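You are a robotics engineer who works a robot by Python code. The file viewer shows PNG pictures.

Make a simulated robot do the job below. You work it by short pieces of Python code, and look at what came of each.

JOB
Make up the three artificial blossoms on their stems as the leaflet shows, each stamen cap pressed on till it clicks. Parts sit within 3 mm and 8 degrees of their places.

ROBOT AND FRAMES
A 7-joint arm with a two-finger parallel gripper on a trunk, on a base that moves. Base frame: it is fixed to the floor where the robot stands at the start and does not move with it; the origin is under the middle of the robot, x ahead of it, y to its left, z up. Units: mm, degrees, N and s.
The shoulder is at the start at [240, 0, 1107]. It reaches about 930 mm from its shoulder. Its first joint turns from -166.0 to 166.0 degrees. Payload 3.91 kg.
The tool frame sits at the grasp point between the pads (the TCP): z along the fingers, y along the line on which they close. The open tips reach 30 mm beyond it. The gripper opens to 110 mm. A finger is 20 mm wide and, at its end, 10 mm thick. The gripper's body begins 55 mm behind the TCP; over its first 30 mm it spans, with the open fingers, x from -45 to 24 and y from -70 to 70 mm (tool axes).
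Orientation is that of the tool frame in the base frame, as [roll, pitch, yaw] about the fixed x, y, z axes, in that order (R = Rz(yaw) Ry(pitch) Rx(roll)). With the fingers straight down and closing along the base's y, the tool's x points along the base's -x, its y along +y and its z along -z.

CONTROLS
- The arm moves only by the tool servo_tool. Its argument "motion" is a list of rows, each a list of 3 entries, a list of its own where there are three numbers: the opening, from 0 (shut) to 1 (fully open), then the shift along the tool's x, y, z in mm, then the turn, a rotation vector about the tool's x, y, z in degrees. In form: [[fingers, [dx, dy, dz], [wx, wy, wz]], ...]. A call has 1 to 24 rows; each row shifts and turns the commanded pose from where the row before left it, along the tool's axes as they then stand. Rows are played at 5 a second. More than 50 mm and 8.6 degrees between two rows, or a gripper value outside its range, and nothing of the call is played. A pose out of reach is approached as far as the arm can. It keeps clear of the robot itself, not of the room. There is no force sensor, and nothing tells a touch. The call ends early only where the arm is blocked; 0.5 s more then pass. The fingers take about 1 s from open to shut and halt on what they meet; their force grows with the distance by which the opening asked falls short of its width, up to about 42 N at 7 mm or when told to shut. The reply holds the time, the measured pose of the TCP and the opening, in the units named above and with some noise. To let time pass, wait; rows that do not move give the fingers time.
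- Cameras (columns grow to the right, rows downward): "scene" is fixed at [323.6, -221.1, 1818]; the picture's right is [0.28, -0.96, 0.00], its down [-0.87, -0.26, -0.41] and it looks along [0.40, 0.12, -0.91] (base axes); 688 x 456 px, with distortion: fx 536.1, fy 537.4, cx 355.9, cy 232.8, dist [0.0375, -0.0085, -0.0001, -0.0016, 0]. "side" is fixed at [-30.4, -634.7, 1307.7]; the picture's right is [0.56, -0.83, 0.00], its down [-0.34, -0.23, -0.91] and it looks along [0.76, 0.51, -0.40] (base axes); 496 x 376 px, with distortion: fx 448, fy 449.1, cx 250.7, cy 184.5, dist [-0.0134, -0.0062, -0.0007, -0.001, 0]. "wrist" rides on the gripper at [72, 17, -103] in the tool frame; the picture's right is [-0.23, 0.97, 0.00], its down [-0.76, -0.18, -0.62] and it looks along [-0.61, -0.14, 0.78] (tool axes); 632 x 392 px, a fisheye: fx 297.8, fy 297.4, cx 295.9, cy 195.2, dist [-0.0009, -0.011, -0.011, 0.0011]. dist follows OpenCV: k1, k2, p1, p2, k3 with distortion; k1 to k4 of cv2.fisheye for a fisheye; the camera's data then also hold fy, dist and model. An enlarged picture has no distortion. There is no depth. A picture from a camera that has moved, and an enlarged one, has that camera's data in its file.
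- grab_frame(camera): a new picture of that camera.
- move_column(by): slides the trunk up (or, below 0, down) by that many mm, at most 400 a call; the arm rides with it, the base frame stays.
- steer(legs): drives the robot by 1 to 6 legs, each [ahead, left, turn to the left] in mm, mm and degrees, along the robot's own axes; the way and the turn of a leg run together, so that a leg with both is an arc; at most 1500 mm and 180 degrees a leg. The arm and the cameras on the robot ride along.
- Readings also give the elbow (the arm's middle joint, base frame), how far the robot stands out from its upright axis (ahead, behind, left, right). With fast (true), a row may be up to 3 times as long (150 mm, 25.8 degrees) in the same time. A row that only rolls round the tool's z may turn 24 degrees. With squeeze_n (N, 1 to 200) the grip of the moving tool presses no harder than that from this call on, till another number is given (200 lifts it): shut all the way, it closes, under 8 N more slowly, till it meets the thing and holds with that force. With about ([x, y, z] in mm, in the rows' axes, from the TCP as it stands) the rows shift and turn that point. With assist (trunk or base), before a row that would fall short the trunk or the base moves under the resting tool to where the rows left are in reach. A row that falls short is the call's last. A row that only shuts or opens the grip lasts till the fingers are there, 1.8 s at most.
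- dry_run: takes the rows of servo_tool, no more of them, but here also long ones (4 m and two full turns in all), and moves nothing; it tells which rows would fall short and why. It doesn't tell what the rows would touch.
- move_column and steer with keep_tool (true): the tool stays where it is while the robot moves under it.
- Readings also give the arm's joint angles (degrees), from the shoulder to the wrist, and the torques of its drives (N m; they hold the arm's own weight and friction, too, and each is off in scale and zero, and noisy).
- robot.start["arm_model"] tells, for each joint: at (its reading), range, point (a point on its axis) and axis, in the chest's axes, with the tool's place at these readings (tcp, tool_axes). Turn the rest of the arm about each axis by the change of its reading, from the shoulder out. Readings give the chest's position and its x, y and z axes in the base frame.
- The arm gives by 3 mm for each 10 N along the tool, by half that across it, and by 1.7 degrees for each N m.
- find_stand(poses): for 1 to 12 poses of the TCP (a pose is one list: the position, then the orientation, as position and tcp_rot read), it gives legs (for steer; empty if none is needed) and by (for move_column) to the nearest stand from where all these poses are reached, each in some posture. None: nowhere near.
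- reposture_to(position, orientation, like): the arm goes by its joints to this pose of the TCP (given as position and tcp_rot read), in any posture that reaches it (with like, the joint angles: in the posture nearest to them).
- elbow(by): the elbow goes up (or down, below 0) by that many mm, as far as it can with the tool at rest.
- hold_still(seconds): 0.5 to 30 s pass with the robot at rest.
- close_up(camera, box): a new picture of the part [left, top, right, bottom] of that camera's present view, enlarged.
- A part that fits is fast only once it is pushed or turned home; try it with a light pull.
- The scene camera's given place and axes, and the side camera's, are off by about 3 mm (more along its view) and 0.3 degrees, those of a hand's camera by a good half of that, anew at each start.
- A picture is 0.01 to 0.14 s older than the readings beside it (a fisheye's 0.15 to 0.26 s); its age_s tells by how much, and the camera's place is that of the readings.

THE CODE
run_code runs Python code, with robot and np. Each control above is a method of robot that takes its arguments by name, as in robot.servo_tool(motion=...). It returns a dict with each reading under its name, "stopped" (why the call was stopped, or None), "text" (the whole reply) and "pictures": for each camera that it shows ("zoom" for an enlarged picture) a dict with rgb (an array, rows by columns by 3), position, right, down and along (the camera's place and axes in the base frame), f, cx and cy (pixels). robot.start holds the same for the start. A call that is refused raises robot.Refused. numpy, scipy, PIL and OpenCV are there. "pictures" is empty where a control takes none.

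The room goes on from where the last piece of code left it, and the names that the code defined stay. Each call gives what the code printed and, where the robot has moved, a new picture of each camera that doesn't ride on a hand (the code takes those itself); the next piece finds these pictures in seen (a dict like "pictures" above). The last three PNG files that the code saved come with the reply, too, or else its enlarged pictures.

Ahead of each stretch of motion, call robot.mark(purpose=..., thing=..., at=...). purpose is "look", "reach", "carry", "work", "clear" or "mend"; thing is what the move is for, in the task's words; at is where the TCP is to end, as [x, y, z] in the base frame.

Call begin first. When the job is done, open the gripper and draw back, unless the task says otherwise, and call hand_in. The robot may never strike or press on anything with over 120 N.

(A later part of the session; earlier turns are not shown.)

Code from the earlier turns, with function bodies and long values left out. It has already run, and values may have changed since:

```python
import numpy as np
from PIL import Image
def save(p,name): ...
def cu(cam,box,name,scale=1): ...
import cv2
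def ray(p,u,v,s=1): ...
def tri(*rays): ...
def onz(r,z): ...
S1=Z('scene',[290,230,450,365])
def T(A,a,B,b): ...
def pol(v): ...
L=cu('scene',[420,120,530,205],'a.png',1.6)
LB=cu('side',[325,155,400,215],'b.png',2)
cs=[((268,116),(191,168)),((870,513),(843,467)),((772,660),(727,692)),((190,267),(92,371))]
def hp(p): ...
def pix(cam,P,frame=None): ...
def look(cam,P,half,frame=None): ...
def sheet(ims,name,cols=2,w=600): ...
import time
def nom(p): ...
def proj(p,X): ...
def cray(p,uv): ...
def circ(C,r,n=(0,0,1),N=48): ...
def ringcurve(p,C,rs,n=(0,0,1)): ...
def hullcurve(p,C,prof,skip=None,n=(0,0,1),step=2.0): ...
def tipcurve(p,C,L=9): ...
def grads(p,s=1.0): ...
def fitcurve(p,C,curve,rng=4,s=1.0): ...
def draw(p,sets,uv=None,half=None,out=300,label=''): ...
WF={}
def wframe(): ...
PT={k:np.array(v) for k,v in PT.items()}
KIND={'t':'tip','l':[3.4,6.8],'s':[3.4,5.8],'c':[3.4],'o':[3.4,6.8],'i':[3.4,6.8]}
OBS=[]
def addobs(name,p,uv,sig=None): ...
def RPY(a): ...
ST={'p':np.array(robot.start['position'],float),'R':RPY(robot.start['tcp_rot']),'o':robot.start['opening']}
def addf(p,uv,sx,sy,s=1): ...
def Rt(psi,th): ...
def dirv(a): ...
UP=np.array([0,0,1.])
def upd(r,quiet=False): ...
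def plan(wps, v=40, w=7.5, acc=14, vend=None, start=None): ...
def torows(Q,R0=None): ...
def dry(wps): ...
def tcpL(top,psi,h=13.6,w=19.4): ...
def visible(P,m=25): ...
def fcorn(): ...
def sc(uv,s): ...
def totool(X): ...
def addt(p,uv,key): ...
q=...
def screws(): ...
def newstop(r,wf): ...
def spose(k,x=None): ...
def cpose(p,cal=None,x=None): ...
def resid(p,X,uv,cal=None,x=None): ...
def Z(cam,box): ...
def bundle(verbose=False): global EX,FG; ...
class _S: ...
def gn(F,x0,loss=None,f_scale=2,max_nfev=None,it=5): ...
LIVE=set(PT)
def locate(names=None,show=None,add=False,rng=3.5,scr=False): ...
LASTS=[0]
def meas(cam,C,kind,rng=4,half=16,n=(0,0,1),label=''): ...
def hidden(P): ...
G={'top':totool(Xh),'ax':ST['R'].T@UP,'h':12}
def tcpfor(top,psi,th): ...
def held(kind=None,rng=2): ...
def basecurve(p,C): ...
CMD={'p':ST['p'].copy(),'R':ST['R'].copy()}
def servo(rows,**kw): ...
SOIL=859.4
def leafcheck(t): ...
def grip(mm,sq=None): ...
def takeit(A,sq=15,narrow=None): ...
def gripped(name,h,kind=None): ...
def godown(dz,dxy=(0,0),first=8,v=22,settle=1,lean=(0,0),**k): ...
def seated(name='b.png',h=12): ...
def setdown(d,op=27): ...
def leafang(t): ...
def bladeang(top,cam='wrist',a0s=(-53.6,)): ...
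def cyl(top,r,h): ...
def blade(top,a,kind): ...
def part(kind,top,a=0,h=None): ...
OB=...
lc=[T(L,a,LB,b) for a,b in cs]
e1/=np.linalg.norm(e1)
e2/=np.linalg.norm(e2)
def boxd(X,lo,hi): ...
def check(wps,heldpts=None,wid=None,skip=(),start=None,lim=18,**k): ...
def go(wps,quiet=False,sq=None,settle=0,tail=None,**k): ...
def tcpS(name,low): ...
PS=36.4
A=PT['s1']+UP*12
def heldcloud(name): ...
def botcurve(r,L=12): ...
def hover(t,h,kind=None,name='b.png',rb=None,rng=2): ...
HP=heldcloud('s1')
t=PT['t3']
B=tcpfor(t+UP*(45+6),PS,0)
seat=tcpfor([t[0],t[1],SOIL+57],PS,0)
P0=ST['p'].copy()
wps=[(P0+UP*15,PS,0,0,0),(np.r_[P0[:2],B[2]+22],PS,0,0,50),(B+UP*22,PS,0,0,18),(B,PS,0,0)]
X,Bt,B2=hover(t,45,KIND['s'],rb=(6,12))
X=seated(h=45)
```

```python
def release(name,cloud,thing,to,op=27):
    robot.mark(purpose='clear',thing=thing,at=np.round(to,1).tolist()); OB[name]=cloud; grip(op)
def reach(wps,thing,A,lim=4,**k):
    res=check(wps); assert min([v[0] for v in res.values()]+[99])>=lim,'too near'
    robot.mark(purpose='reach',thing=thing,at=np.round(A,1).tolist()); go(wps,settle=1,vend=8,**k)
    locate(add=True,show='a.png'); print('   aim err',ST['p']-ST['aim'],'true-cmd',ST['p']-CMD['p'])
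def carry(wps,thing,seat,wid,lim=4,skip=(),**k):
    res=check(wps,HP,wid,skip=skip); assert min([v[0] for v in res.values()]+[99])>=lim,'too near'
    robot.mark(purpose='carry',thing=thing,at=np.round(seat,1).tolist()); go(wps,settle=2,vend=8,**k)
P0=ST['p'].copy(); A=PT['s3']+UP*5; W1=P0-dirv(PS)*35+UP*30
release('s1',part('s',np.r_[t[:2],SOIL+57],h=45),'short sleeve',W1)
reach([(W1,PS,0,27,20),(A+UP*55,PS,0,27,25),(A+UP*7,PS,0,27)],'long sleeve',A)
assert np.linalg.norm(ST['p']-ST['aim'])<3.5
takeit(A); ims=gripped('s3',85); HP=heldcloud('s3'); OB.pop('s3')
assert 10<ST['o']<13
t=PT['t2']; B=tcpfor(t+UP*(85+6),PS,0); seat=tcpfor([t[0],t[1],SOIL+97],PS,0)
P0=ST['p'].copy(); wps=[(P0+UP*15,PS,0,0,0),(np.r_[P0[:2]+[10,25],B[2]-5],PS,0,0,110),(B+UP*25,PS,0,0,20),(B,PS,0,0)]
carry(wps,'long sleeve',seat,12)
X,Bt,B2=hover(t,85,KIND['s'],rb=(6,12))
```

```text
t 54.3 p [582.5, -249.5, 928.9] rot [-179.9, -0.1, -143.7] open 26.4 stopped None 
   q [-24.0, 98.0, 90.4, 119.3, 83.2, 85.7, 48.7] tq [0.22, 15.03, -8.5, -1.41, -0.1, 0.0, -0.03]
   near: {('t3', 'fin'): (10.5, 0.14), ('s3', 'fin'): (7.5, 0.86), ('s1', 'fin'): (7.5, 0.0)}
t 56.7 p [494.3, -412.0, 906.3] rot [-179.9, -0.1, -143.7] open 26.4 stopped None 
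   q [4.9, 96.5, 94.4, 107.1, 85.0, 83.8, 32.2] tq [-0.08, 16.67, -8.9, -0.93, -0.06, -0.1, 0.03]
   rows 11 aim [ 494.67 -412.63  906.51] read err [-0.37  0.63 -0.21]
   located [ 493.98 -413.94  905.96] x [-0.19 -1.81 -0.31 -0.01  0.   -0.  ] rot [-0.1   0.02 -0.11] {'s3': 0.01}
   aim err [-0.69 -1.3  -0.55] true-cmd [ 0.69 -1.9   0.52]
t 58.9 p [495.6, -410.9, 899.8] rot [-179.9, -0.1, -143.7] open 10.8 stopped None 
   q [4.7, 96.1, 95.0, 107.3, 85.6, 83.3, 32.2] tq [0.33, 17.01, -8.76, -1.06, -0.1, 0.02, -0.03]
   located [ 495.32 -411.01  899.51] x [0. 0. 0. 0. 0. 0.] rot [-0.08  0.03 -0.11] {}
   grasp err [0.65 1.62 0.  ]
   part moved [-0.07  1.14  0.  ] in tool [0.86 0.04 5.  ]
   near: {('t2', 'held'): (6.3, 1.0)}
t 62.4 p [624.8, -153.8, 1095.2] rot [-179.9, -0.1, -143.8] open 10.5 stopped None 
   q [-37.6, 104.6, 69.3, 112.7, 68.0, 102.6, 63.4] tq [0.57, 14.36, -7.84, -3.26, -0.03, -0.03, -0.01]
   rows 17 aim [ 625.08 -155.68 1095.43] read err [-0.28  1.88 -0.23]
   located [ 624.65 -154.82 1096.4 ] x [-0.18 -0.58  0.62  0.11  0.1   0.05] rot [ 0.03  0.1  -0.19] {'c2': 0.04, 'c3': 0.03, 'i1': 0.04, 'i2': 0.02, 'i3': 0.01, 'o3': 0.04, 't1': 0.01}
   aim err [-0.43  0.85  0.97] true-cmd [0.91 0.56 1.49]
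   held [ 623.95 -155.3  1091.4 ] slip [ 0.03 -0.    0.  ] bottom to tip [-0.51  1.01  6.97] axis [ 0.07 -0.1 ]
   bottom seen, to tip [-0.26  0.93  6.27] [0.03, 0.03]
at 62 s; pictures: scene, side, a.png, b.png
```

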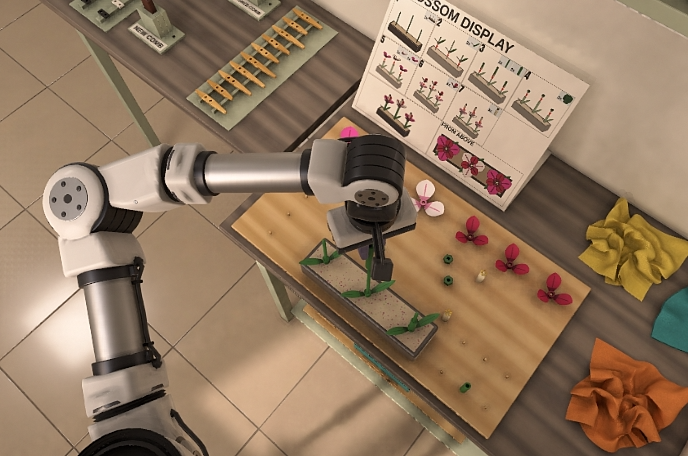

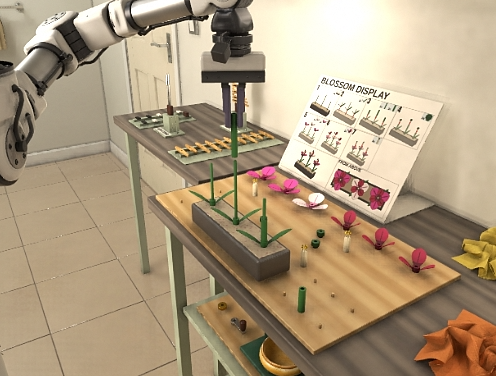

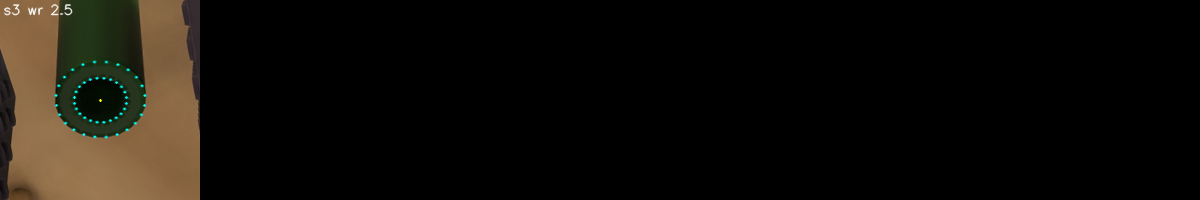

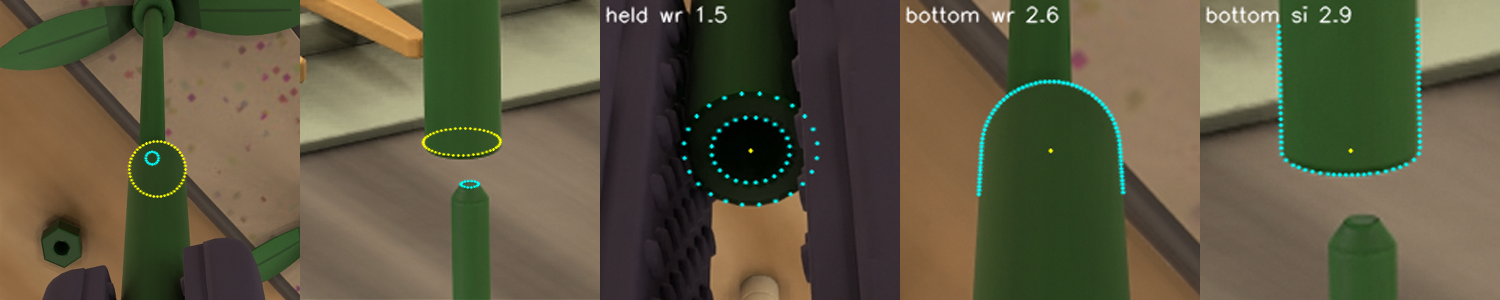

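```python
godown(B2[2]-(SOIL+12+0.8),(t-B2)[:2],v=16)
G['top']=G['top']+np.array([0,0,Bt[2]-B2[2]])
X=seated(h=85); print([leafang(PT['t'+i]) for i in '123'])
```

```text
t 65.5 p [625.2, -154.8, 964.8] rot [180.0, -0.1, -143.7] open 10.4 stopped None 
   q [-38.8, 98.8, 85.3, 120.0, 79.9, 89.7, 62.2] tq [0.47, 14.6, -8.43, -3.01, 0.62, -0.61, 0.0]
   rows 15 aim [ 624.91 -155.76  962.9 ]
   located [ 625.65 -156.04  965.12] x [ 0.11 -1.12  0.31  0.05  0.05 -0.01] rot [ 0.07  0.12 -0.11] {'c2': 0.04, 'c3': 0.02, 'i1': 0.05, 'i2': 0.05}
   top at [ 624.95 -156.51  959.43] to stem [ 0.58 -0.36] aim err [ 0.73 -0.28  2.23] true-cmd [1.4  0.33 3.72]
[[-1.8, nan], [-6.3, -3.9], [-1.8, 0.8]]
at 66 s; pictures: scene, side, b.png
```

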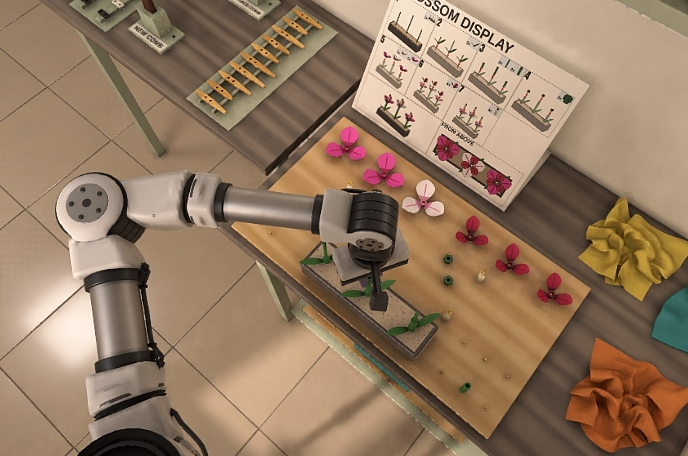

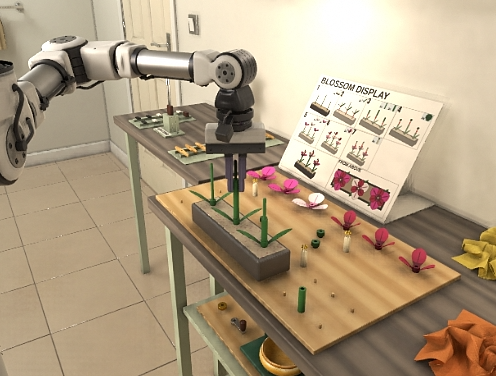

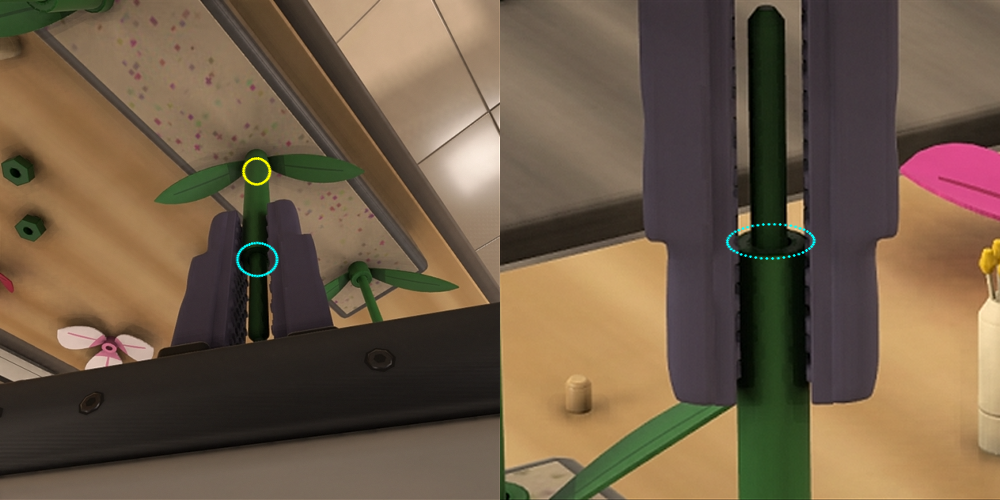

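```python
P0=ST['p'].copy(); A=PT['s2']+UP*12; W1=P0-dirv(PS)*45+UP*25
robot.mark(purpose='clear',thing='long sleeve',at=W1.round(1).tolist())
setdown(np.array([-0.6,0.35,-0.6])); ST['p']=ST['p']-UP*1.8; OB['s3']=part('s',np.r_[t[:2],SOIL+97],h=85)
reach([(W1,PS,0,27,20),(np.r_[A[:2]+[10,45],985],PS,0,27,50),(A+UP*45,PS,0,27,25),(A+UP*7,PS,0,27)],'short sleeve',A)
print([leafang(PT['t'+i]) for i in '123'])
def stackview(name='b.png',levels=(12,57,97)):
    ims=[]
    for i in '123':
        t_=PT['t'+i]; q=look('side',np.r_[t_[:2],(SOIL+t_[2])/2+10],(t_[2]-SOIL)/2+25)
        lv=[12,(97 if i=='2' else 57)]+[(97 if i=='2' else 57)+x for x in levels]
        ims.append(draw(q,[proj(q,np.array([np.r_[t_[:2],SOIL+z]+dirv(126.4)*s*11 for z in lv for s in (1,-1)]))],out=560))
    sheet(ims,name,3,560)
stackview(levels=())
```

```text
t 66.4 p [625.8, -155.9, 963.4] rot [180.0, -0.1, -143.7] open 26.5 stopped None 
   q [-38.9, 98.8, 85.4, 120.1, 80.0, 89.7, 62.2] tq [0.22, 14.92, -8.43, -1.73, -0.19, 0.07, 0.0]
   near: {('t2', 'fin'): (10.3, 0.11), ('s2', 'fin'): (7.5, 0.91), ('t3', 'fin'): (0.0, 0.36), ('s3', 'fin'): (7.4, 0.09)}
Traceback (most recent call last):
  File "code45", line 4, in <module>
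    reach([(W1,PS,0,27,20),(np.r_[A[:2]+[10,45],985],PS,0,27,50),(A+UP*45,PS,0,27,25),(A+UP*7,PS,0,27)],'short sleeve',A)
    ~~~~~^^^^^^^^^^^^^^^^^^^^^^^^^^^^^^^^^^^^^^^^^^^^^^^^^^^^^^^^^^^^^^^^^^^^^^^^^^^^^^^^^^^^^^^^^^^^^^^^^^^^^^^^^^^^^^^^
  File "code43", line 4, in reach
    res=check(wps); assert min([v[0] for v in res.values()]+[99])>=lim,'too near'
                           ^^^^^^^^^^^^^^^^^^^^^^^^^^^^^^^^^^^^^^^^^^^
AssertionError: too near
at 66 s; pictures: scene, side
```

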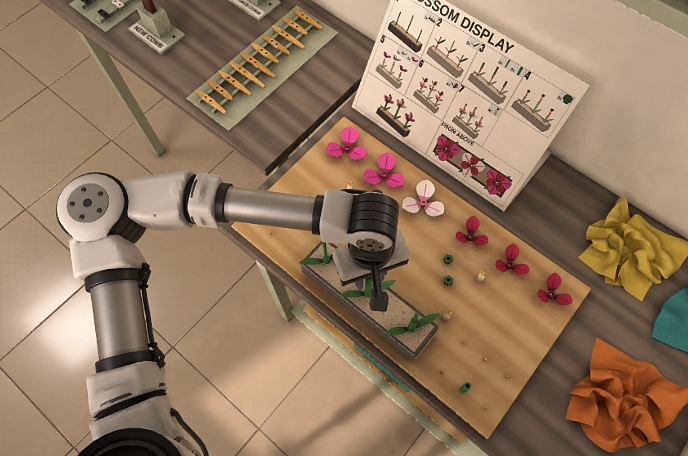

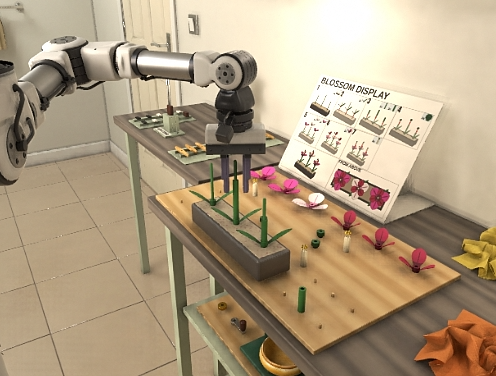

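```python
W1=P0-dirv(PS)*40+UP*45
reach([(W1,PS,0,27,20),(np.r_[A[:2]+[10,45],1005],PS,0,27,50),(A+UP*45,PS,0,27,25),(A+UP*7,PS,0,27)],'short sleeve',A)
print([leafang(PT['t'+i]) for i in '123'])
def stackview(name='b.png',levels=(12,57,97)):
    ims=[]
    for i in '123':
        t_=PT['t'+i]; q=look('side',np.r_[t_[:2],(SOIL+t_[2])/2+10],(t_[2]-SOIL)/2+25)
        lv=[12,(97 if i=='2' else 57)]+[(97 if i=='2' else 57)+x for x in levels]
        ims.append(draw(q,[proj(q,np.array([np.r_[t_[:2],SOIL+z]+dirv(126.4)*s*11 for z in lv for s in (1,-1)]))],out=560))
    sheet(ims,name,3,560)
stackview(levels=())
```

```text
near: {('t2', 'fin'): (10.3, 0.12), ('s2', 'fin'): (7.5, 0.92), ('s3', 'fin'): (7.4, 0.1)}
t 69.4 p [513.7, -368.3, 872.2] rot [180.0, -0.1, -143.7] open 26.5 stopped None 
   q [-1.8, 96.7, 99.1, 112.2, 87.0, 79.1, 34.2] tq [-0.17, 16.54, -8.73, -0.82, -0.06, -0.04, -0.02]
   rows 14 aim [ 514.06 -368.51  873.42] read err [-0.36  0.21 -1.22]
   located [ 513.71 -370.07  871.79] x [ 0.06 -1.24 -0.15 -0.01 -0.   -0.  ] rot [ 0.01  0.1  -0.11] {'s2': 0.01}
   aim err [-0.35 -1.56 -1.62] true-cmd [ 1.05 -1.22  0.3 ]
[[1.2, nan], [-6.0, nan], [-1.4, nan]]
at 69 s; pictures: scene, side, a.png, b.png
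```

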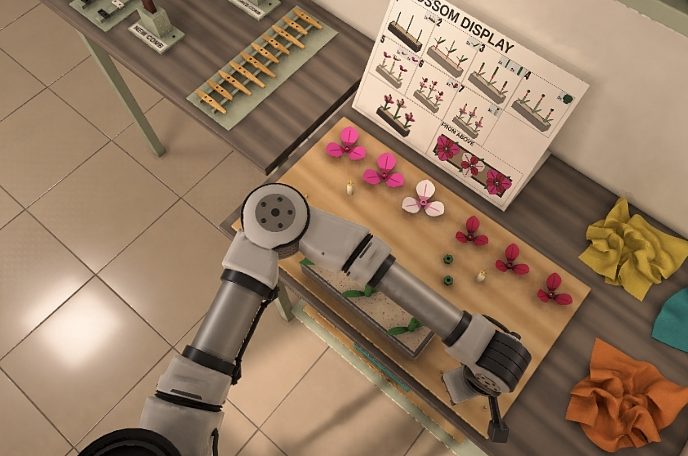

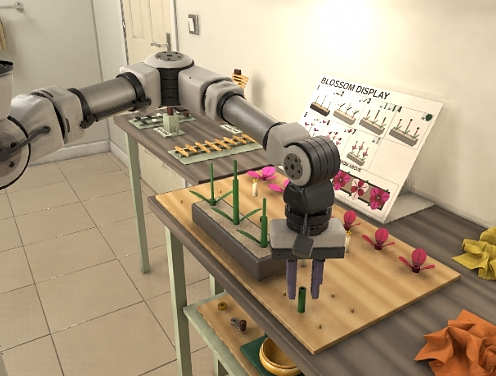

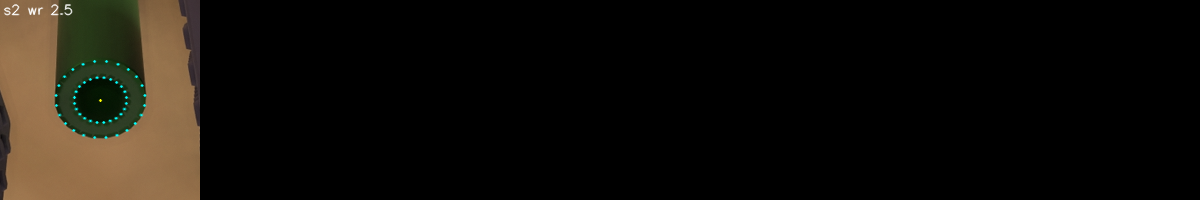

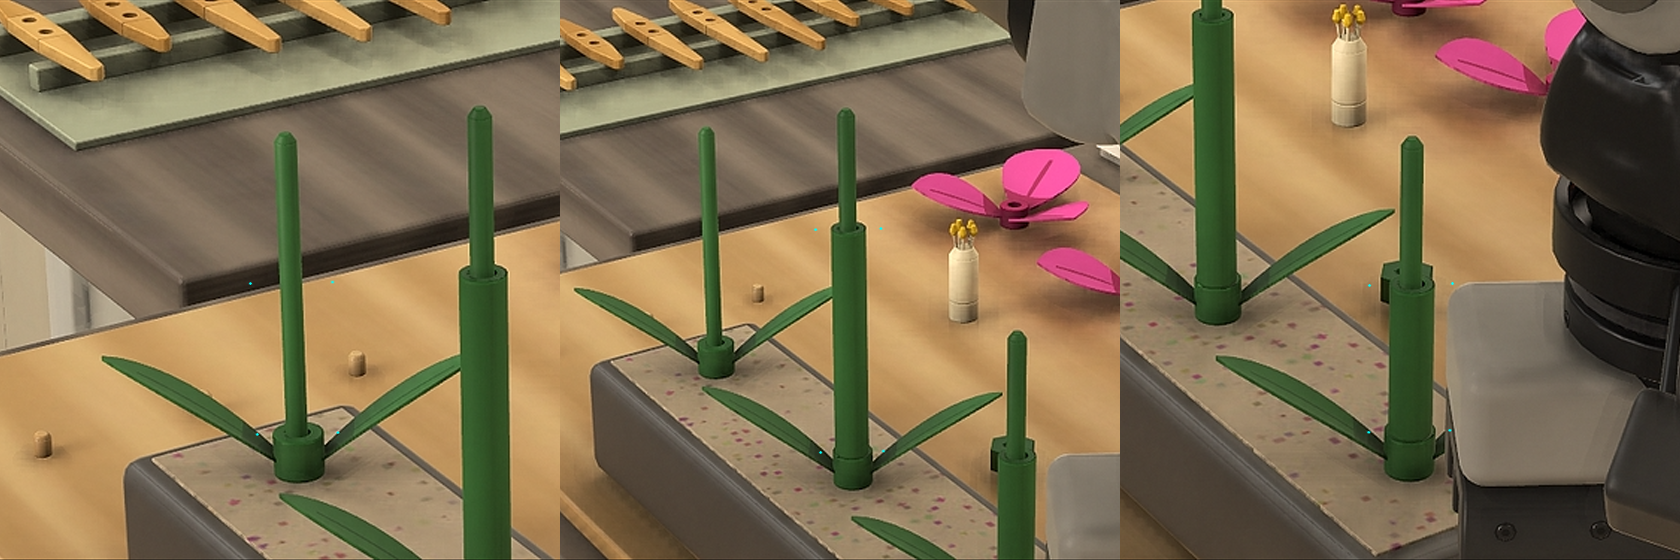

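```python
t0=time.time(); old={k:v.copy() for k,v in PT.items()}
OBS=[o for o in OBS if not(o['p']['cam']=='wrist' and o['p']['stop'] in (1,2))]
bundle(); print(time.time()-t0); print({k:(PT[k]-old[k]).round(2).tolist() for k in ('t1','t2','t3','s2','o1','i3')})
dsh=PT['t2']-old['t2']; print(dsh)
```

```text
tool True wrist 0 [ 0.13 -0.57]
   tool True wrist 0 [-0.69 -0.01]
   tool True side 1 [-0.42 -0.03]
cost 27.5 EX [  9.64   1.03  29.95  23.54  45.9   25.18 -64.46]
scene [-2.17  1.45 -0.46 -0.07  0.18  0.24] +- [0.73 0.73 0.95 0.04 0.04 0.04]
side [-2.3  -0.4   2.54 -0.1  -0.08  0.02] +- [0.77 0.52 0.92 0.03 0.05 0.04]
wrist [-0.65  0.7  -0.55  0.06  0.06  0.08] +- [0.13 0.2  0.3  0.05 0.05 0.05]
t1 [665.38 -62.12 959.62] [0.25 0.26 0.35]
t2 [ 624.06 -155.53  999.66] [0.25 0.25 0.36]
t3 [ 582.91 -248.89  959.63] [0.27 0.27 0.34]
V [[-0.    0.    0.   -0.   -0.    0.  ]
 [-0.56  0.08  0.55  0.02  0.02 -0.01]
 [-0.   -0.    0.    0.    0.   -0.  ]
 [ 0.29 -0.06  0.14 -0.   -0.   -0.  ]]
2.7809531688690186
{'t1': [-0.35, 0.36, 0.33], 't2': [-0.31, 0.63, 0.23], 't3': [-0.16, 0.89, 0.33], 's2': [0.1, 1.23, 0.6], 'o1': [-1.07, 0.11, 0.99], 'i3': [-0.57, 1.54, 0.99]}
[-0.31  0.63  0.23]
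at 69 s; pictures: none, as the robot has not moved
```

```python
SOIL=PT['t1'][2]-100; BOARD=PT['o1'][2]-10; print(SOIL,BOARD,PT['c2'],PT['s2'])
PT['c1']=onz(cray(S1,sc((606,96),1.6)),PT['c2'][2]); p,uv,im=meas('scene',PT['c1'],[3.4]); print(LASTS)
A=PT['s2']+UP*12
takeit(A); ims=gripped('s2',45); HP=heldcloud('s2'); OB.pop('s2')
assert 10<ST['o']<13
t=PT['t1']; B=tcpfor(t+UP*(45+6),PS,0); seat=tcpfor([t[0],t[1],SOIL+57],PS,0)
P0=ST['p'].copy(); wps=[(P0+UP*15,PS,0,0,0),(np.r_[P0[:2]+[8,20],1075],PS,0,0,120),(np.r_[B[:2],1078],PS,0,0,45),(B,PS,0,0)]
carry(wps,'short sleeve',seat,12)
X,Bt,B2=hover(t,45,KIND['s'],rb=(6,12))
```

```text
859.6199270200071 809.8857357750346 [ 751.1  -287.71  823.94] [ 514.16 -367.29  855.02]
[0.5458369425418121]
t 71.9 p [513.3, -366.9, 867.0] rot [180.0, -0.1, -143.8] open 10.6 stopped None 
   q [-1.9, 96.4, 99.5, 112.3, 87.5, 78.7, 34.2] tq [0.25, 16.49, -8.68, -0.99, -0.1, -0.01, -0.03]
   located [ 513.22 -367.29  867.06] x [0. 0. 0. 0. 0. 0.] rot [-0.04  0.05 -0.2 ] {}
   grasp err [-0.94 -0.    0.04]
   part moved [-0.42  0.49  0.  ] in tool [-0.73  0.09 12.04]
   near: {('t1', 'held'): (6.0, 1.0)}
t 75.8 p [665.2, -61.5, 1023.5] rot [180.0, -0.1, -143.8] open 10.5 stopped None 
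   q [-50.5, 100.4, 77.7, 114.6, 75.2, 96.7, 77.7] tq [0.29, 15.39, -8.48, -2.35, -0.16, 0.07, -0.04]
   rows 19 aim [ 664.84  -62.62 1022.66] read err [0.36 1.12 0.84]
   located [ 666.5   -62.23 1023.64] x [ 0.3  -0.29 -0.56 -0.01  0.03  0.02] rot [ 0.03  0.06 -0.22] {'c2': 0.01, 'c3': 0.0, 'i1': 0.02, 'i2': 0.03, 'o2': 0.02, 'o3': 0.01}
   aim err [1.66 0.39 0.98] true-cmd [2.   0.35 1.6 ]
   held [ 667.11  -61.66 1011.6 ] slip [0.09 0.07 0.  ] bottom to tip [1.73 0.52 6.98] axis [ 0.01 -0.07]
   bottom seen, to tip [1.43 0.45 6.82] [0.0, 0.0]
at 76 s; pictures: scene, side, b.png
```

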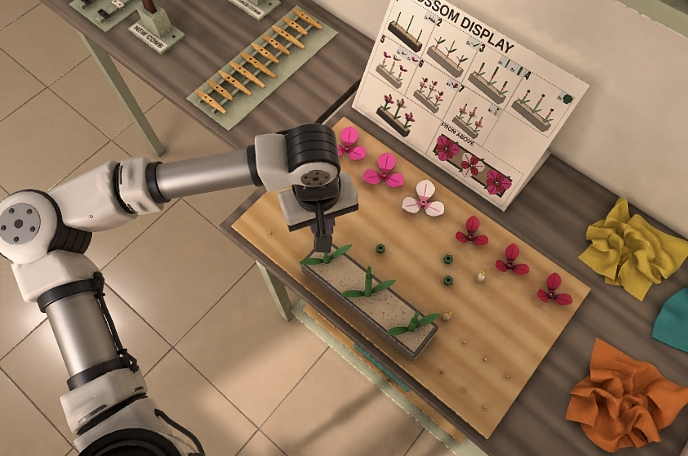

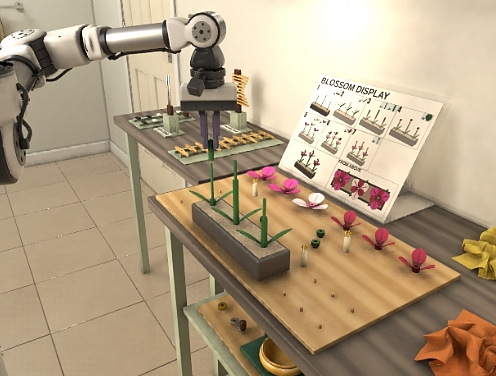

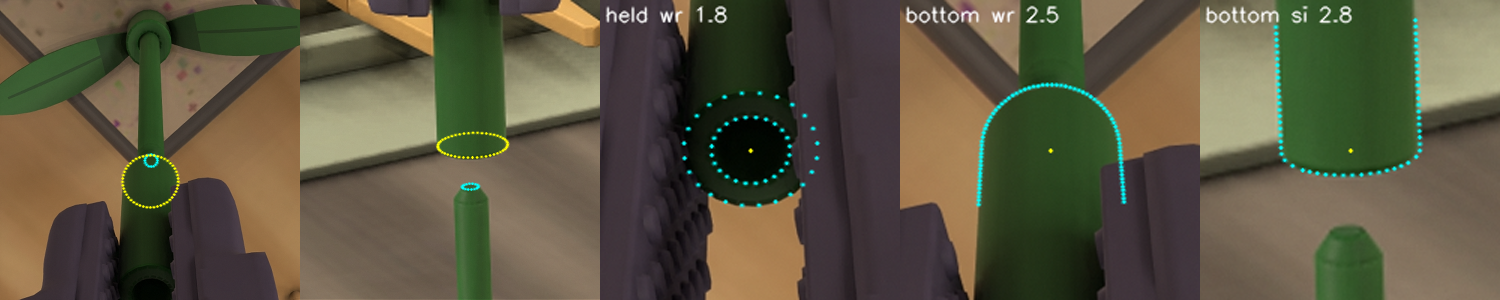

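```python
def hexcurve(p,C,a,af=17.5):
    R_=af/2/np.cos(np.pi/6); V=proj(p,np.array([C+dirv(a+30+60*k)*R_ for k in range(6)])); pts=[];ns=[]
    for i in range(6):
        d=V[(i+1)%6]-V[i]; 
        for s in np.linspace(.1,.9,14): pts.append(V[i]+d*s); ns.append(np.array([d[1],-d[0]])/np.linalg.norm(d))
    return np.array(pts),np.array(ns)
def hexfit(cam,C):
    p=look(cam,C,16,WF['f'] if cam=='wrist' else None); gx,gy=grads(p,1.0); best=(0,)
    for af in np.arange(15,20,.25):
        for a in np.arange(0,60,.5):
            pts,ns=hexcurve(p,C,a,af); q=pts[None].astype(np.float32)
            g=cv2.remap(gx,q[...,0],q[...,1],cv2.INTER_LINEAR)*ns[None,:,0:1]+cv2.remap(gy,q[...,0],q[...,1],cv2.INTER_LINEAR)*ns[None,:,1:2]
            v=np.sqrt(np.linalg.norm(g,axis=2)).mean()
            if v>best[0]: best=(v,a,af,pts)
    return best[1],best[2],draw(p,[best[3]],proj(p,C)[0],proj(p,C+dirv(-70)*14)[0][0]-proj(p,C)[0][0] if cam=='scene' else 250,300)
p,uv,im=meas('scene',PT['c1'],[3.4]); PT['c1']=onz(cray(p,uv),PT['c2'][2]); addobs('c1',p,uv); print(PT['c1'],LASTS)
HX={};ims=[]
for n in ('c1','c2','c3'):
    a,af,im=hexfit('scene',PT[n]); HX[n]=a; ims.append(im); print(n,a,af)
# straighten step 4 of the leaflet
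lc=[tri(cray(L,sc(a,1.6)),cray(LB,sc(b,2)))[0] for a,b in cs]; e1=(lc[1]-lc[0]+lc[2]-lc[3]);e1/=np.linalg.norm(e1);e2=(lc[0]-lc[3]+lc[1]-lc[2]);e2-=e1*(e2@e1);e2/=np.linalg.norm(e2)
q=Z('scene',[505,70,585,140]); us,vs=np.meshgrid(np.linspace(-85,30,1000),np.linspace(235,120,1000)); XX=lc[2]+us[...,None]*e1+vs[...,None]*e2
uvm=proj(q,XX.reshape(-1,3)).reshape(1000,1000,2).astype(np.float32); Image.fromarray(cv2.remap(q['rgb'],uvm[...,0],uvm[...,1],cv2.INTER_CUBIC)).save('c.png')
sheet(ims,'a.png',3,300)
godown(B2[2]-(SOIL+12+0.6),(t-B2)[:2],v=16)
X=seated(h=45)
```

```text
[ 735.27 -152.17  823.94] [2.5905349640832402]
c1 57.5 16.5
c2 59.5 16.5
c3 39.0 16.5
Traceback (most recent call last):
  File "code49", line 21, in <module>
    lc=[tri(cray(L,sc(a,1.6)),cray(LB,sc(b,2)))[0] for a,b in cs]; e1=(lc[1]-lc[0]+lc[2]-lc[3]);e1/=np.linalg.norm(e1);e2=(lc[0]-lc[3]+lc[1]-lc[2]);e2-=e1*(e2@e1);e2/=np.linalg.norm(e2)
            ~~~~^^^^^^^^^^^^^
  File "code13", line 15, in cray
    R,t=cpose(p); d=R@np.array([(uv[0]-p['cx'])/p['f'],(uv[1]-p['cy'])/p['f'],1]); return t,d/np.linalg.norm(d)
        ~~~~~^^^
  File "code25", line 11, in cpose
    c=(cal or CAL)[p['cam']]
                   ~^^^^^^^
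KeyError: 'cam'
at 76 s; pictures: 393_zoom.png, 394_zoom.png, 395_zoom.png
```

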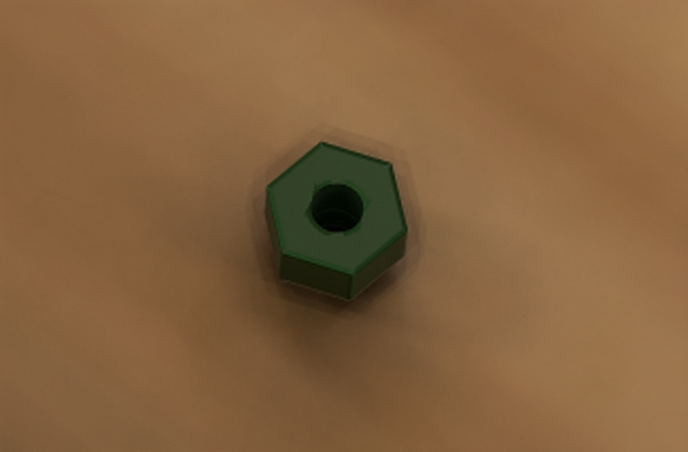

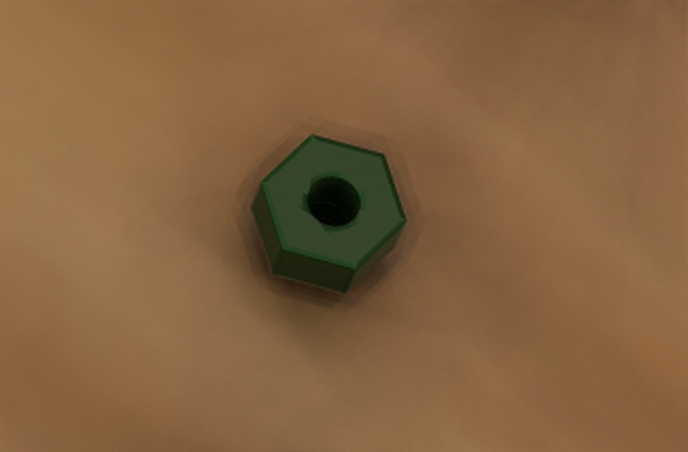

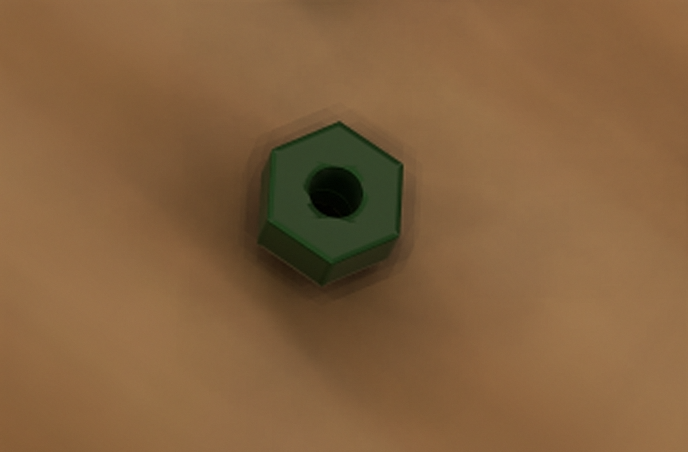

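```python
L['cam']='scene';LB['cam']='side'
lc=[tri(cray(L,sc(a,1.6)),cray(LB,sc(b,2)))[0] for a,b in cs]; e1=(lc[1]-lc[0]+lc[2]-lc[3]);e1/=np.linalg.norm(e1);e2=(lc[0]-lc[3]+lc[1]-lc[2]);e2-=e1*(e2@e1);e2/=np.linalg.norm(e2)
q=Z('scene',[505,70,585,140]); us,vs=np.meshgrid(np.linspace(-85,30,1000),np.linspace(235,120,1000)); XX=lc[2]+us[...,None]*e1+vs[...,None]*e2
uvm=proj(q,XX.reshape(-1,3)).reshape(1000,1000,2).astype(np.float32); Image.fromarray(cv2.remap(q['rgb'],uvm[...,0],uvm[...,1],cv2.INTER_CUBIC)).save('c.png')
godown(B2[2]-(SOIL+12+0.6),(t-B2)[:2],v=16)
X=seated(h=45)
```

```text
t 78.5 p [665.1, -62.2, 930.2] rot [180.0, -0.1, -143.8] open 10.4 stopped None 
   q [-51.0, 94.3, 87.9, 118.1, 85.1, 89.9, 76.5] tq [-0.07, 15.28, -8.67, -1.12, -0.09, 0.12, 0.0]
   rows 13 aim [665.07 -62.68 929.41]
   located [664.98 -62.24 930.53] x [-0.42  0.06 -0.25  0.07  0.03 -0.02] rot [ 0.01  0.12 -0.23] {'c2': 0.03, 'c3': 0.01, 'i1': 0.01, 'o3': 0.0}
   top at [665.57 -61.67 918.49] to stem [0.2  0.46] aim err [-0.09  0.44  1.12] true-cmd [1.8  0.85 2.72]
at 79 s; pictures: scene, side, c.png, b.png
```

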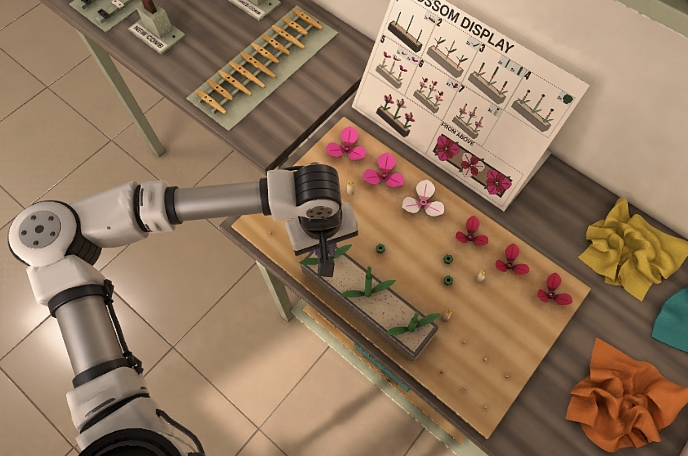

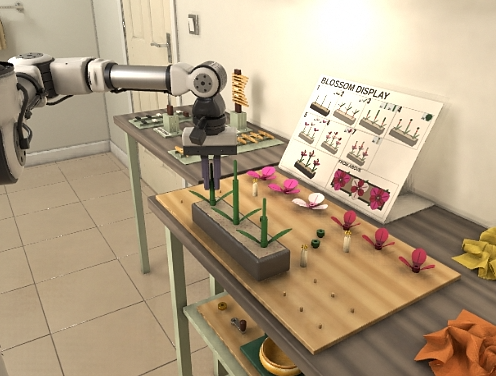

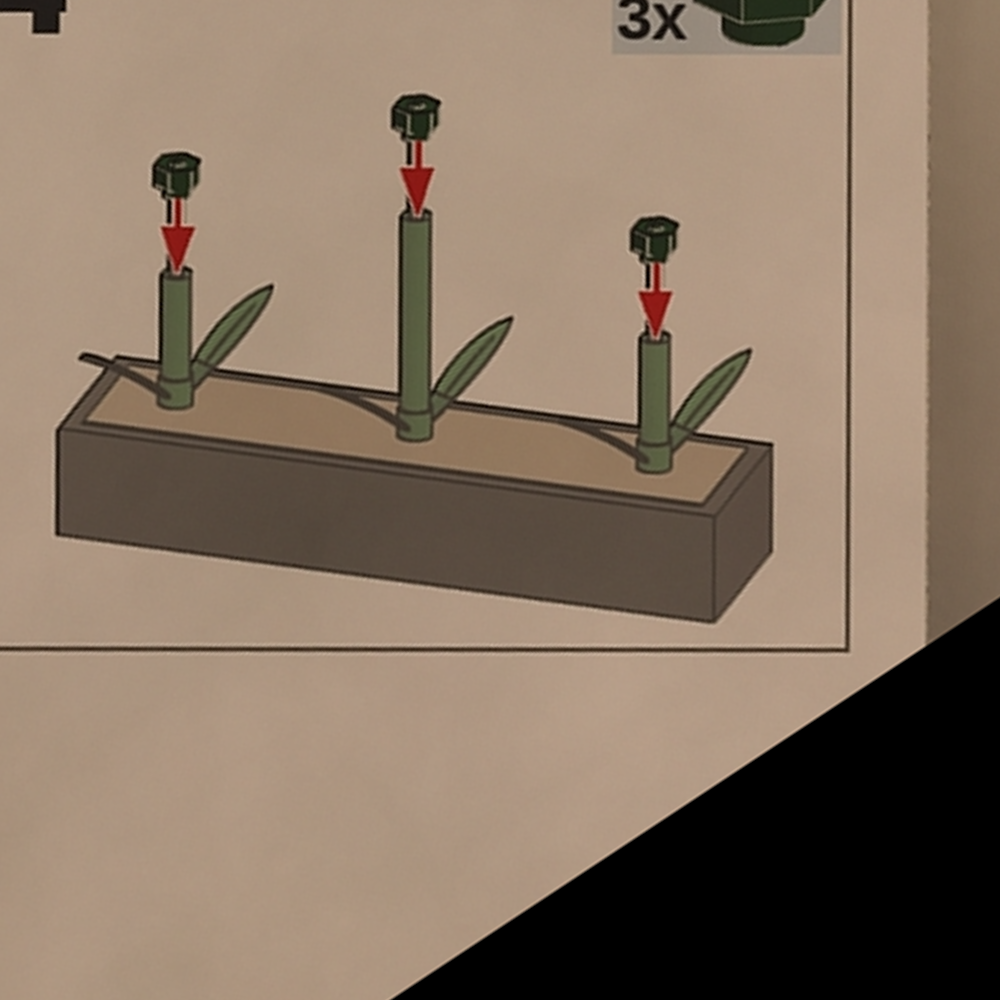

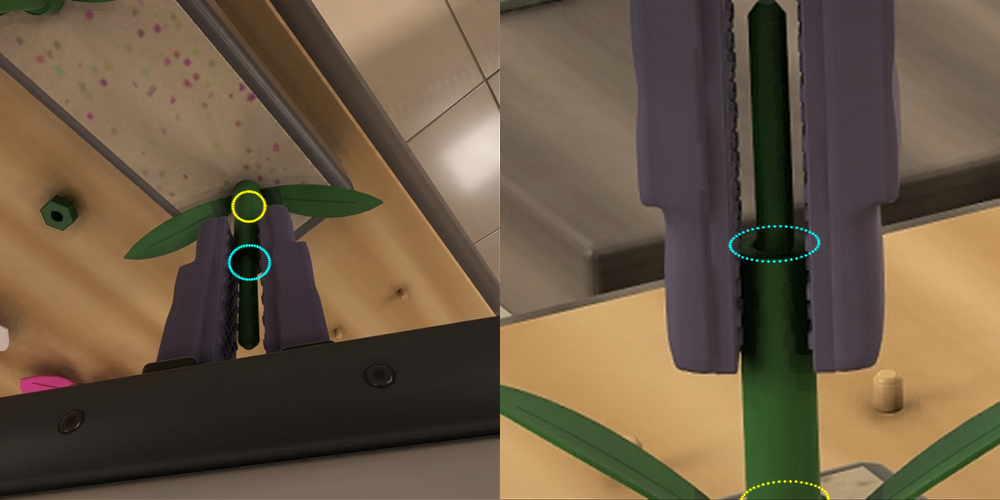

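```python
P0=ST['p'].copy(); A=PT['c1']+UP*21; ps=HX['c1']-30; W1=P0+dirv(PS)*35+UP*10
robot.mark(purpose='clear',thing='short sleeve',at=W1.round(1).tolist())
setdown(np.array([-0.1,-0.3,-1.2]),30); OB['s2']=part('s',np.r_[t[:2],SOIL+57],h=45); LIVE.add('c1')
reach([(W1,PS,0,30,20),(A+UP*75,ps,0,30,40),(A+UP*7,ps,0,30)],'calyx',A)
assert np.linalg.norm(ST['p']-ST['aim'])<3.5
takeit(A); ims=gripped('c1',14); HP=heldcloud('c1'); OB.pop('c1')
assert 14.5<ST['o']<17.5
t=PT['t1']; B=tcpfor(t+UP*(14+6),PS,0); seat=tcpfor([t[0],t[1],SOIL+71],PS,0)
P0=ST['p'].copy(); wps=[(P0+UP*15,ps,0,0,0),(np.r_[P0[:2]*.85+B[:2]*.15,B[2]+20],ps+3,0,0,70),(B+UP*20,PS,0,0,18),(B,PS,0,0)]
carry(wps,'calyx',seat,16.5)
X,Bt=hover(t,14,KIND['c'])
```

```text
t 79.4 p [662.7, -62.4, 928.5] rot [180.0, -0.1, -143.8] open 30.2 stopped None 
   q [-50.8, 94.2, 88.1, 118.3, 85.4, 89.7, 76.2] tq [0.07, 14.82, -8.69, -1.32, -0.19, 0.01, 0.01]
   near: {('t1', 'fin'): (11.5, 0.03), ('l1', 'fin'): (4.9, 0.53), ('l1', 'body'): (11.2, 1.0), ('c1', 'fin'): (4.7, 1.0), ('t2', 'cam'): (2.1, 0.66), ('s3', 'cam'): (5.7, 1.0), ('s2', 'fin'): (8.5, 0.16)}
Traceback (most recent call last):
  File "code51", line 4, in <module>
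    reach([(W1,PS,0,30,20),(A+UP*75,ps,0,30,40),(A+UP*7,ps,0,30)],'calyx',A)
    ~~~~~^^^^^^^^^^^^^^^^^^^^^^^^^^^^^^^^^^^^^^^^^^^^^^^^^^^^^^^^^^^^^^^^^^^
  File "code43", line 4, in reach
    res=check(wps); assert min([v[0] for v in res.values()]+[99])>=lim,'too near'
                           ^^^^^^^^^^^^^^^^^^^^^^^^^^^^^^^^^^^^^^^^^^^
AssertionError: too near
at 79 s; pictures: scene, side
```

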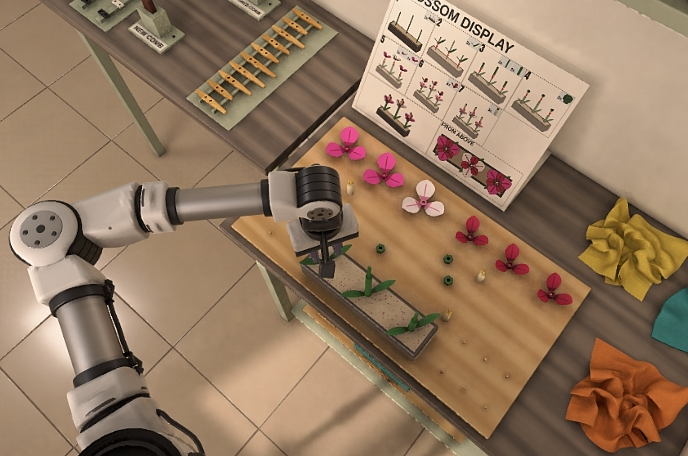

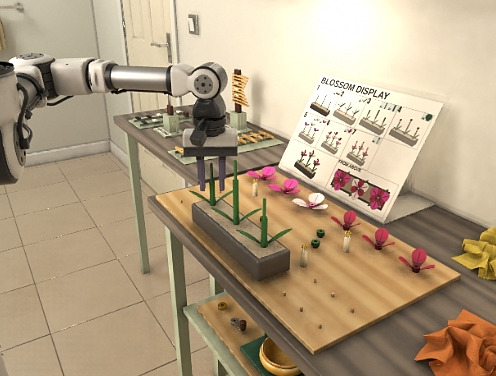

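```python
TH=18; A=PT['c1']+dirv(ps)*8+UP*20.5; W1=ST['p']+dirv(PS)*40+UP*18
wps=[(W1,PS,4,30,20),(A+UP*95,ps,TH,30,40),(A+UP*7,ps,TH,30)]
check(wps); dry(wps)
print(A[2]-30*np.cos(np.radians(TH))-10*np.sin(np.radians(TH))-BOARD)
```

```text
near: {('t1', 'fin'): (11.6, 0.14), ('l1', 'fin'): (17.8, 0.0), ('c1', 'fin'): (4.7, 1.0), ('s2', 'fin'): (9.0, 0.14)}
every row is in reach
2.932470162262689
at 79 s; pictures: scene, side
```

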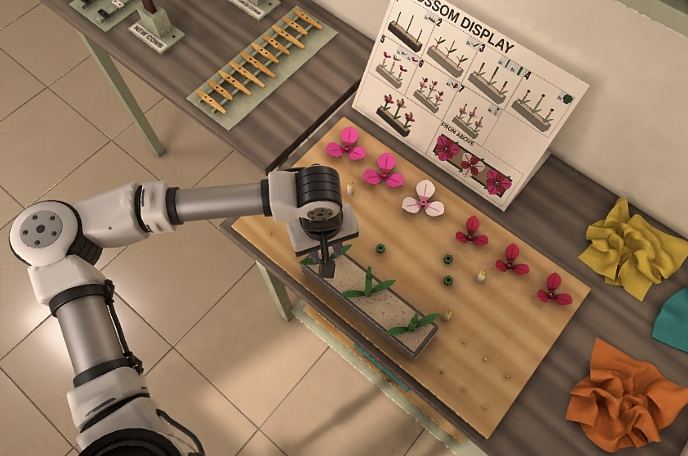

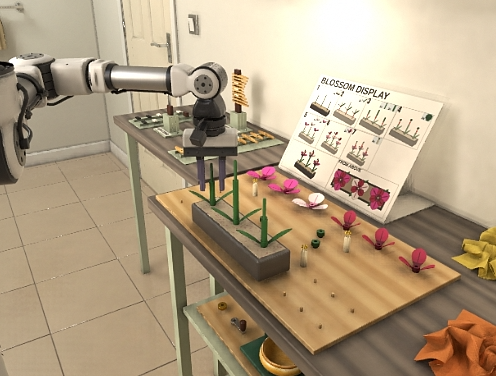

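```python
reach(wps,'calyx',A)
assert np.linalg.norm(ST['p']-ST['aim'])<3.5
takeit(A); ims=gripped('c1',14); HP=heldcloud('c1'); OB.pop('c1')
assert 14.5<ST['o']<17.5
t=PT['t1']; B=tcpfor(t+UP*(14+6),PS,TH); seat=tcpfor([t[0],t[1],SOIL+71],PS,TH)
P0=ST['p'].copy(); wps=[(P0+UP*15,ps,TH,0,0),(np.r_[P0[:2]*.9+B[:2]*.1,B[2]+20],ps+3,TH,0,60),(B+UP*20,PS,TH,0,18),(B,PS,TH,0)]
carry(wps,'calyx',seat,16.5)
X,Bt=hover(t,14,KIND['c'])
```

```text
near: {('t1', 'fin'): (11.6, 0.14), ('l1', 'fin'): (17.8, 0.0), ('c1', 'fin'): (4.7, 1.0), ('s2', 'fin'): (9.0, 0.14)}
t 81.9 p [742.2, -150.6, 851.6] rot [179.9, -18.1, -152.3] open 30.2 stopped None 
   q [-31.0, 83.7, 92.0, 86.1, 78.2, 90.0, 97.5] tq [0.49, 19.02, -8.51, 0.05, -0.37, 0.0, -0.02]
   rows 11 aim [ 742.36 -148.48  851.44] read err [-0.16 -2.12  0.16]
   located [ 741.66 -151.46  851.19] x [-0.05  0.12 -0.42  0.05 -0.01 -0.03] rot [0.02 0.11 0.04] {'c1': 0.01, 'c2': 0.01, 'c3': 0.02, 'i1': 0.02}
   aim err [-0.71 -2.99 -0.25] true-cmd [ 1.1  -2.14  2.47]
t 84.1 p [742.0, -146.1, 843.6] rot [179.9, -18.1, -152.2] open 17.5 stopped None 
   q [-31.4, 83.2, 92.6, 85.8, 78.7, 89.6, 98.2] tq [0.29, 19.36, -8.83, 0.43, -0.44, 0.08, -0.03]
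   located [ 742.73 -146.82  843.17] x [ 0.26 -0.59 -0.24  0.02 -0.01 -0.05] rot [0.02 0.1  0.1 ] {'c2': 0.01, 'c3': 0.02, 'i1': 0.03}
   grasp err [ 0.36  1.66 -1.27]
   part moved [-0.49  1.31  0.  ] in tool [ 2.51  0.08 21.05]
Traceback (most recent call last):
  File "code53", line 4, in <module>
    assert 14.5<ST['o']<17.5
           ^^^^^^^^^^^^^^^^^
AssertionError
at 84 s; pictures: scene, side, a.png
```

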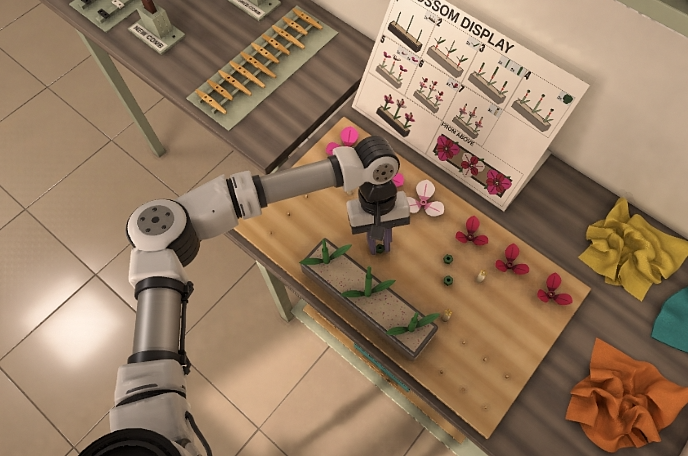

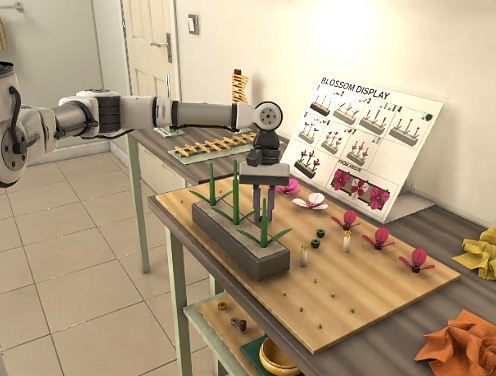

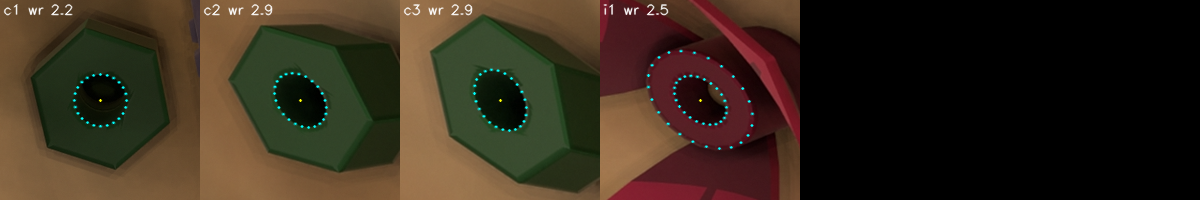

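```python
C=ST['p']+ST['R']@G['top']
a,af,im=hexfit('wrist',C); print(a,af)
sheet([look('wrist',C,20,WF['f']),look('scene',C,20),im],'a.png',3,560)
```

```text
57.0 16.5
at 84 s; pictures: a.png
```

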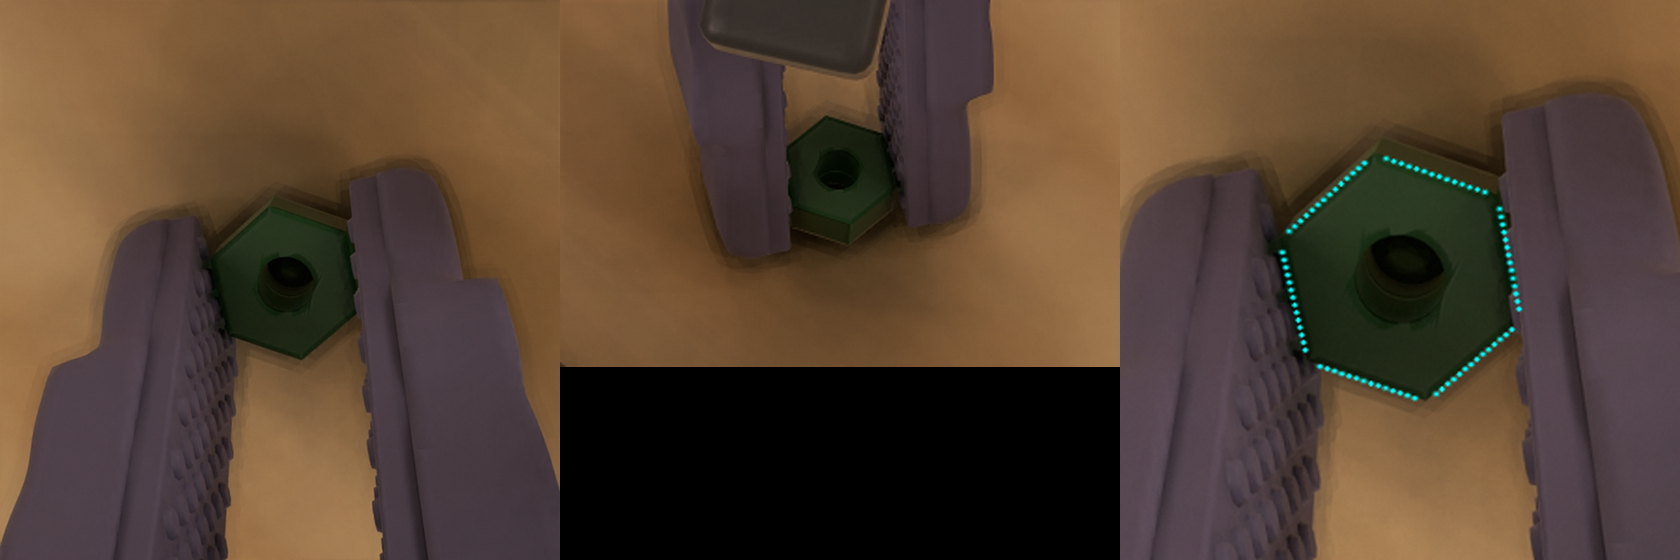

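```python
def reach(wps,thing,A,lim=4,skip=(),**k):
    res=check(wps,skip=skip); assert min([v[0] for v in res.values()]+[99])>=lim,'too near'
    robot.mark(purpose='reach',thing=thing,at=np.round(A,1).tolist()); go(wps,settle=2,vend=6,**k)
    locate(add=True,show='a.png'); print('   aim err',ST['p']-ST['aim'],'true-cmd',ST['p']-CMD['p'])
t=PT['t1']; B=tcpfor(t+UP*(14+6),PS,TH); seat=tcpfor([t[0],t[1],SOIL+71],PS,TH)
P0=ST['p'].copy(); wps=[(P0+UP*15,ps,TH,0,0),(np.r_[P0[:2]*.9+B[:2]*.1,B[2]+20],ps+3,TH,0,60),(B+UP*20,PS,TH,0,18),(B,PS,TH,0)]
carry(wps,'calyx',seat,17.5)
X,Bt=hover(t,14,KIND['c'])
```

```text
near: {('t1', 'held'): (8.0, 1.0), ('t1', 'fin'): (11.4, 1.0), ('l1', 'body'): (16.2, 0.0)}
t 86.9 p [671.4, -55.0, 998.3] rot [179.8, -18.1, -143.5] open 17.5 stopped None 
   q [-50.5, 93.1, 79.4, 105.4, 65.8, 98.4, 85.0] tq [0.43, 17.17, -8.91, -1.33, -0.55, 0.08, 0.02]
   rows 13 aim [672.58 -56.91 998.86] read err [-1.18  1.91 -0.56]
   located [672.01 -55.67 998.03] x [ 0.75 -0.33 -0.42  0.05 -0.02  0.02] rot [0.16 0.15 0.05] {'c2': 0.02, 'c3': 0.02, 'i1': 0.02, 'i2': 0.0, 'o3': 0.01}
   aim err [-0.58  1.24 -0.83] true-cmd [0.87 0.77 0.37]
   held [664.73 -60.91 978.79] slip [-0.02 -0.08  0.  ] bottom to tip [-0.66  1.25  5.17] axis [ 0.05 -0.16]
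at 87 s; pictures: scene, side, b.png
```

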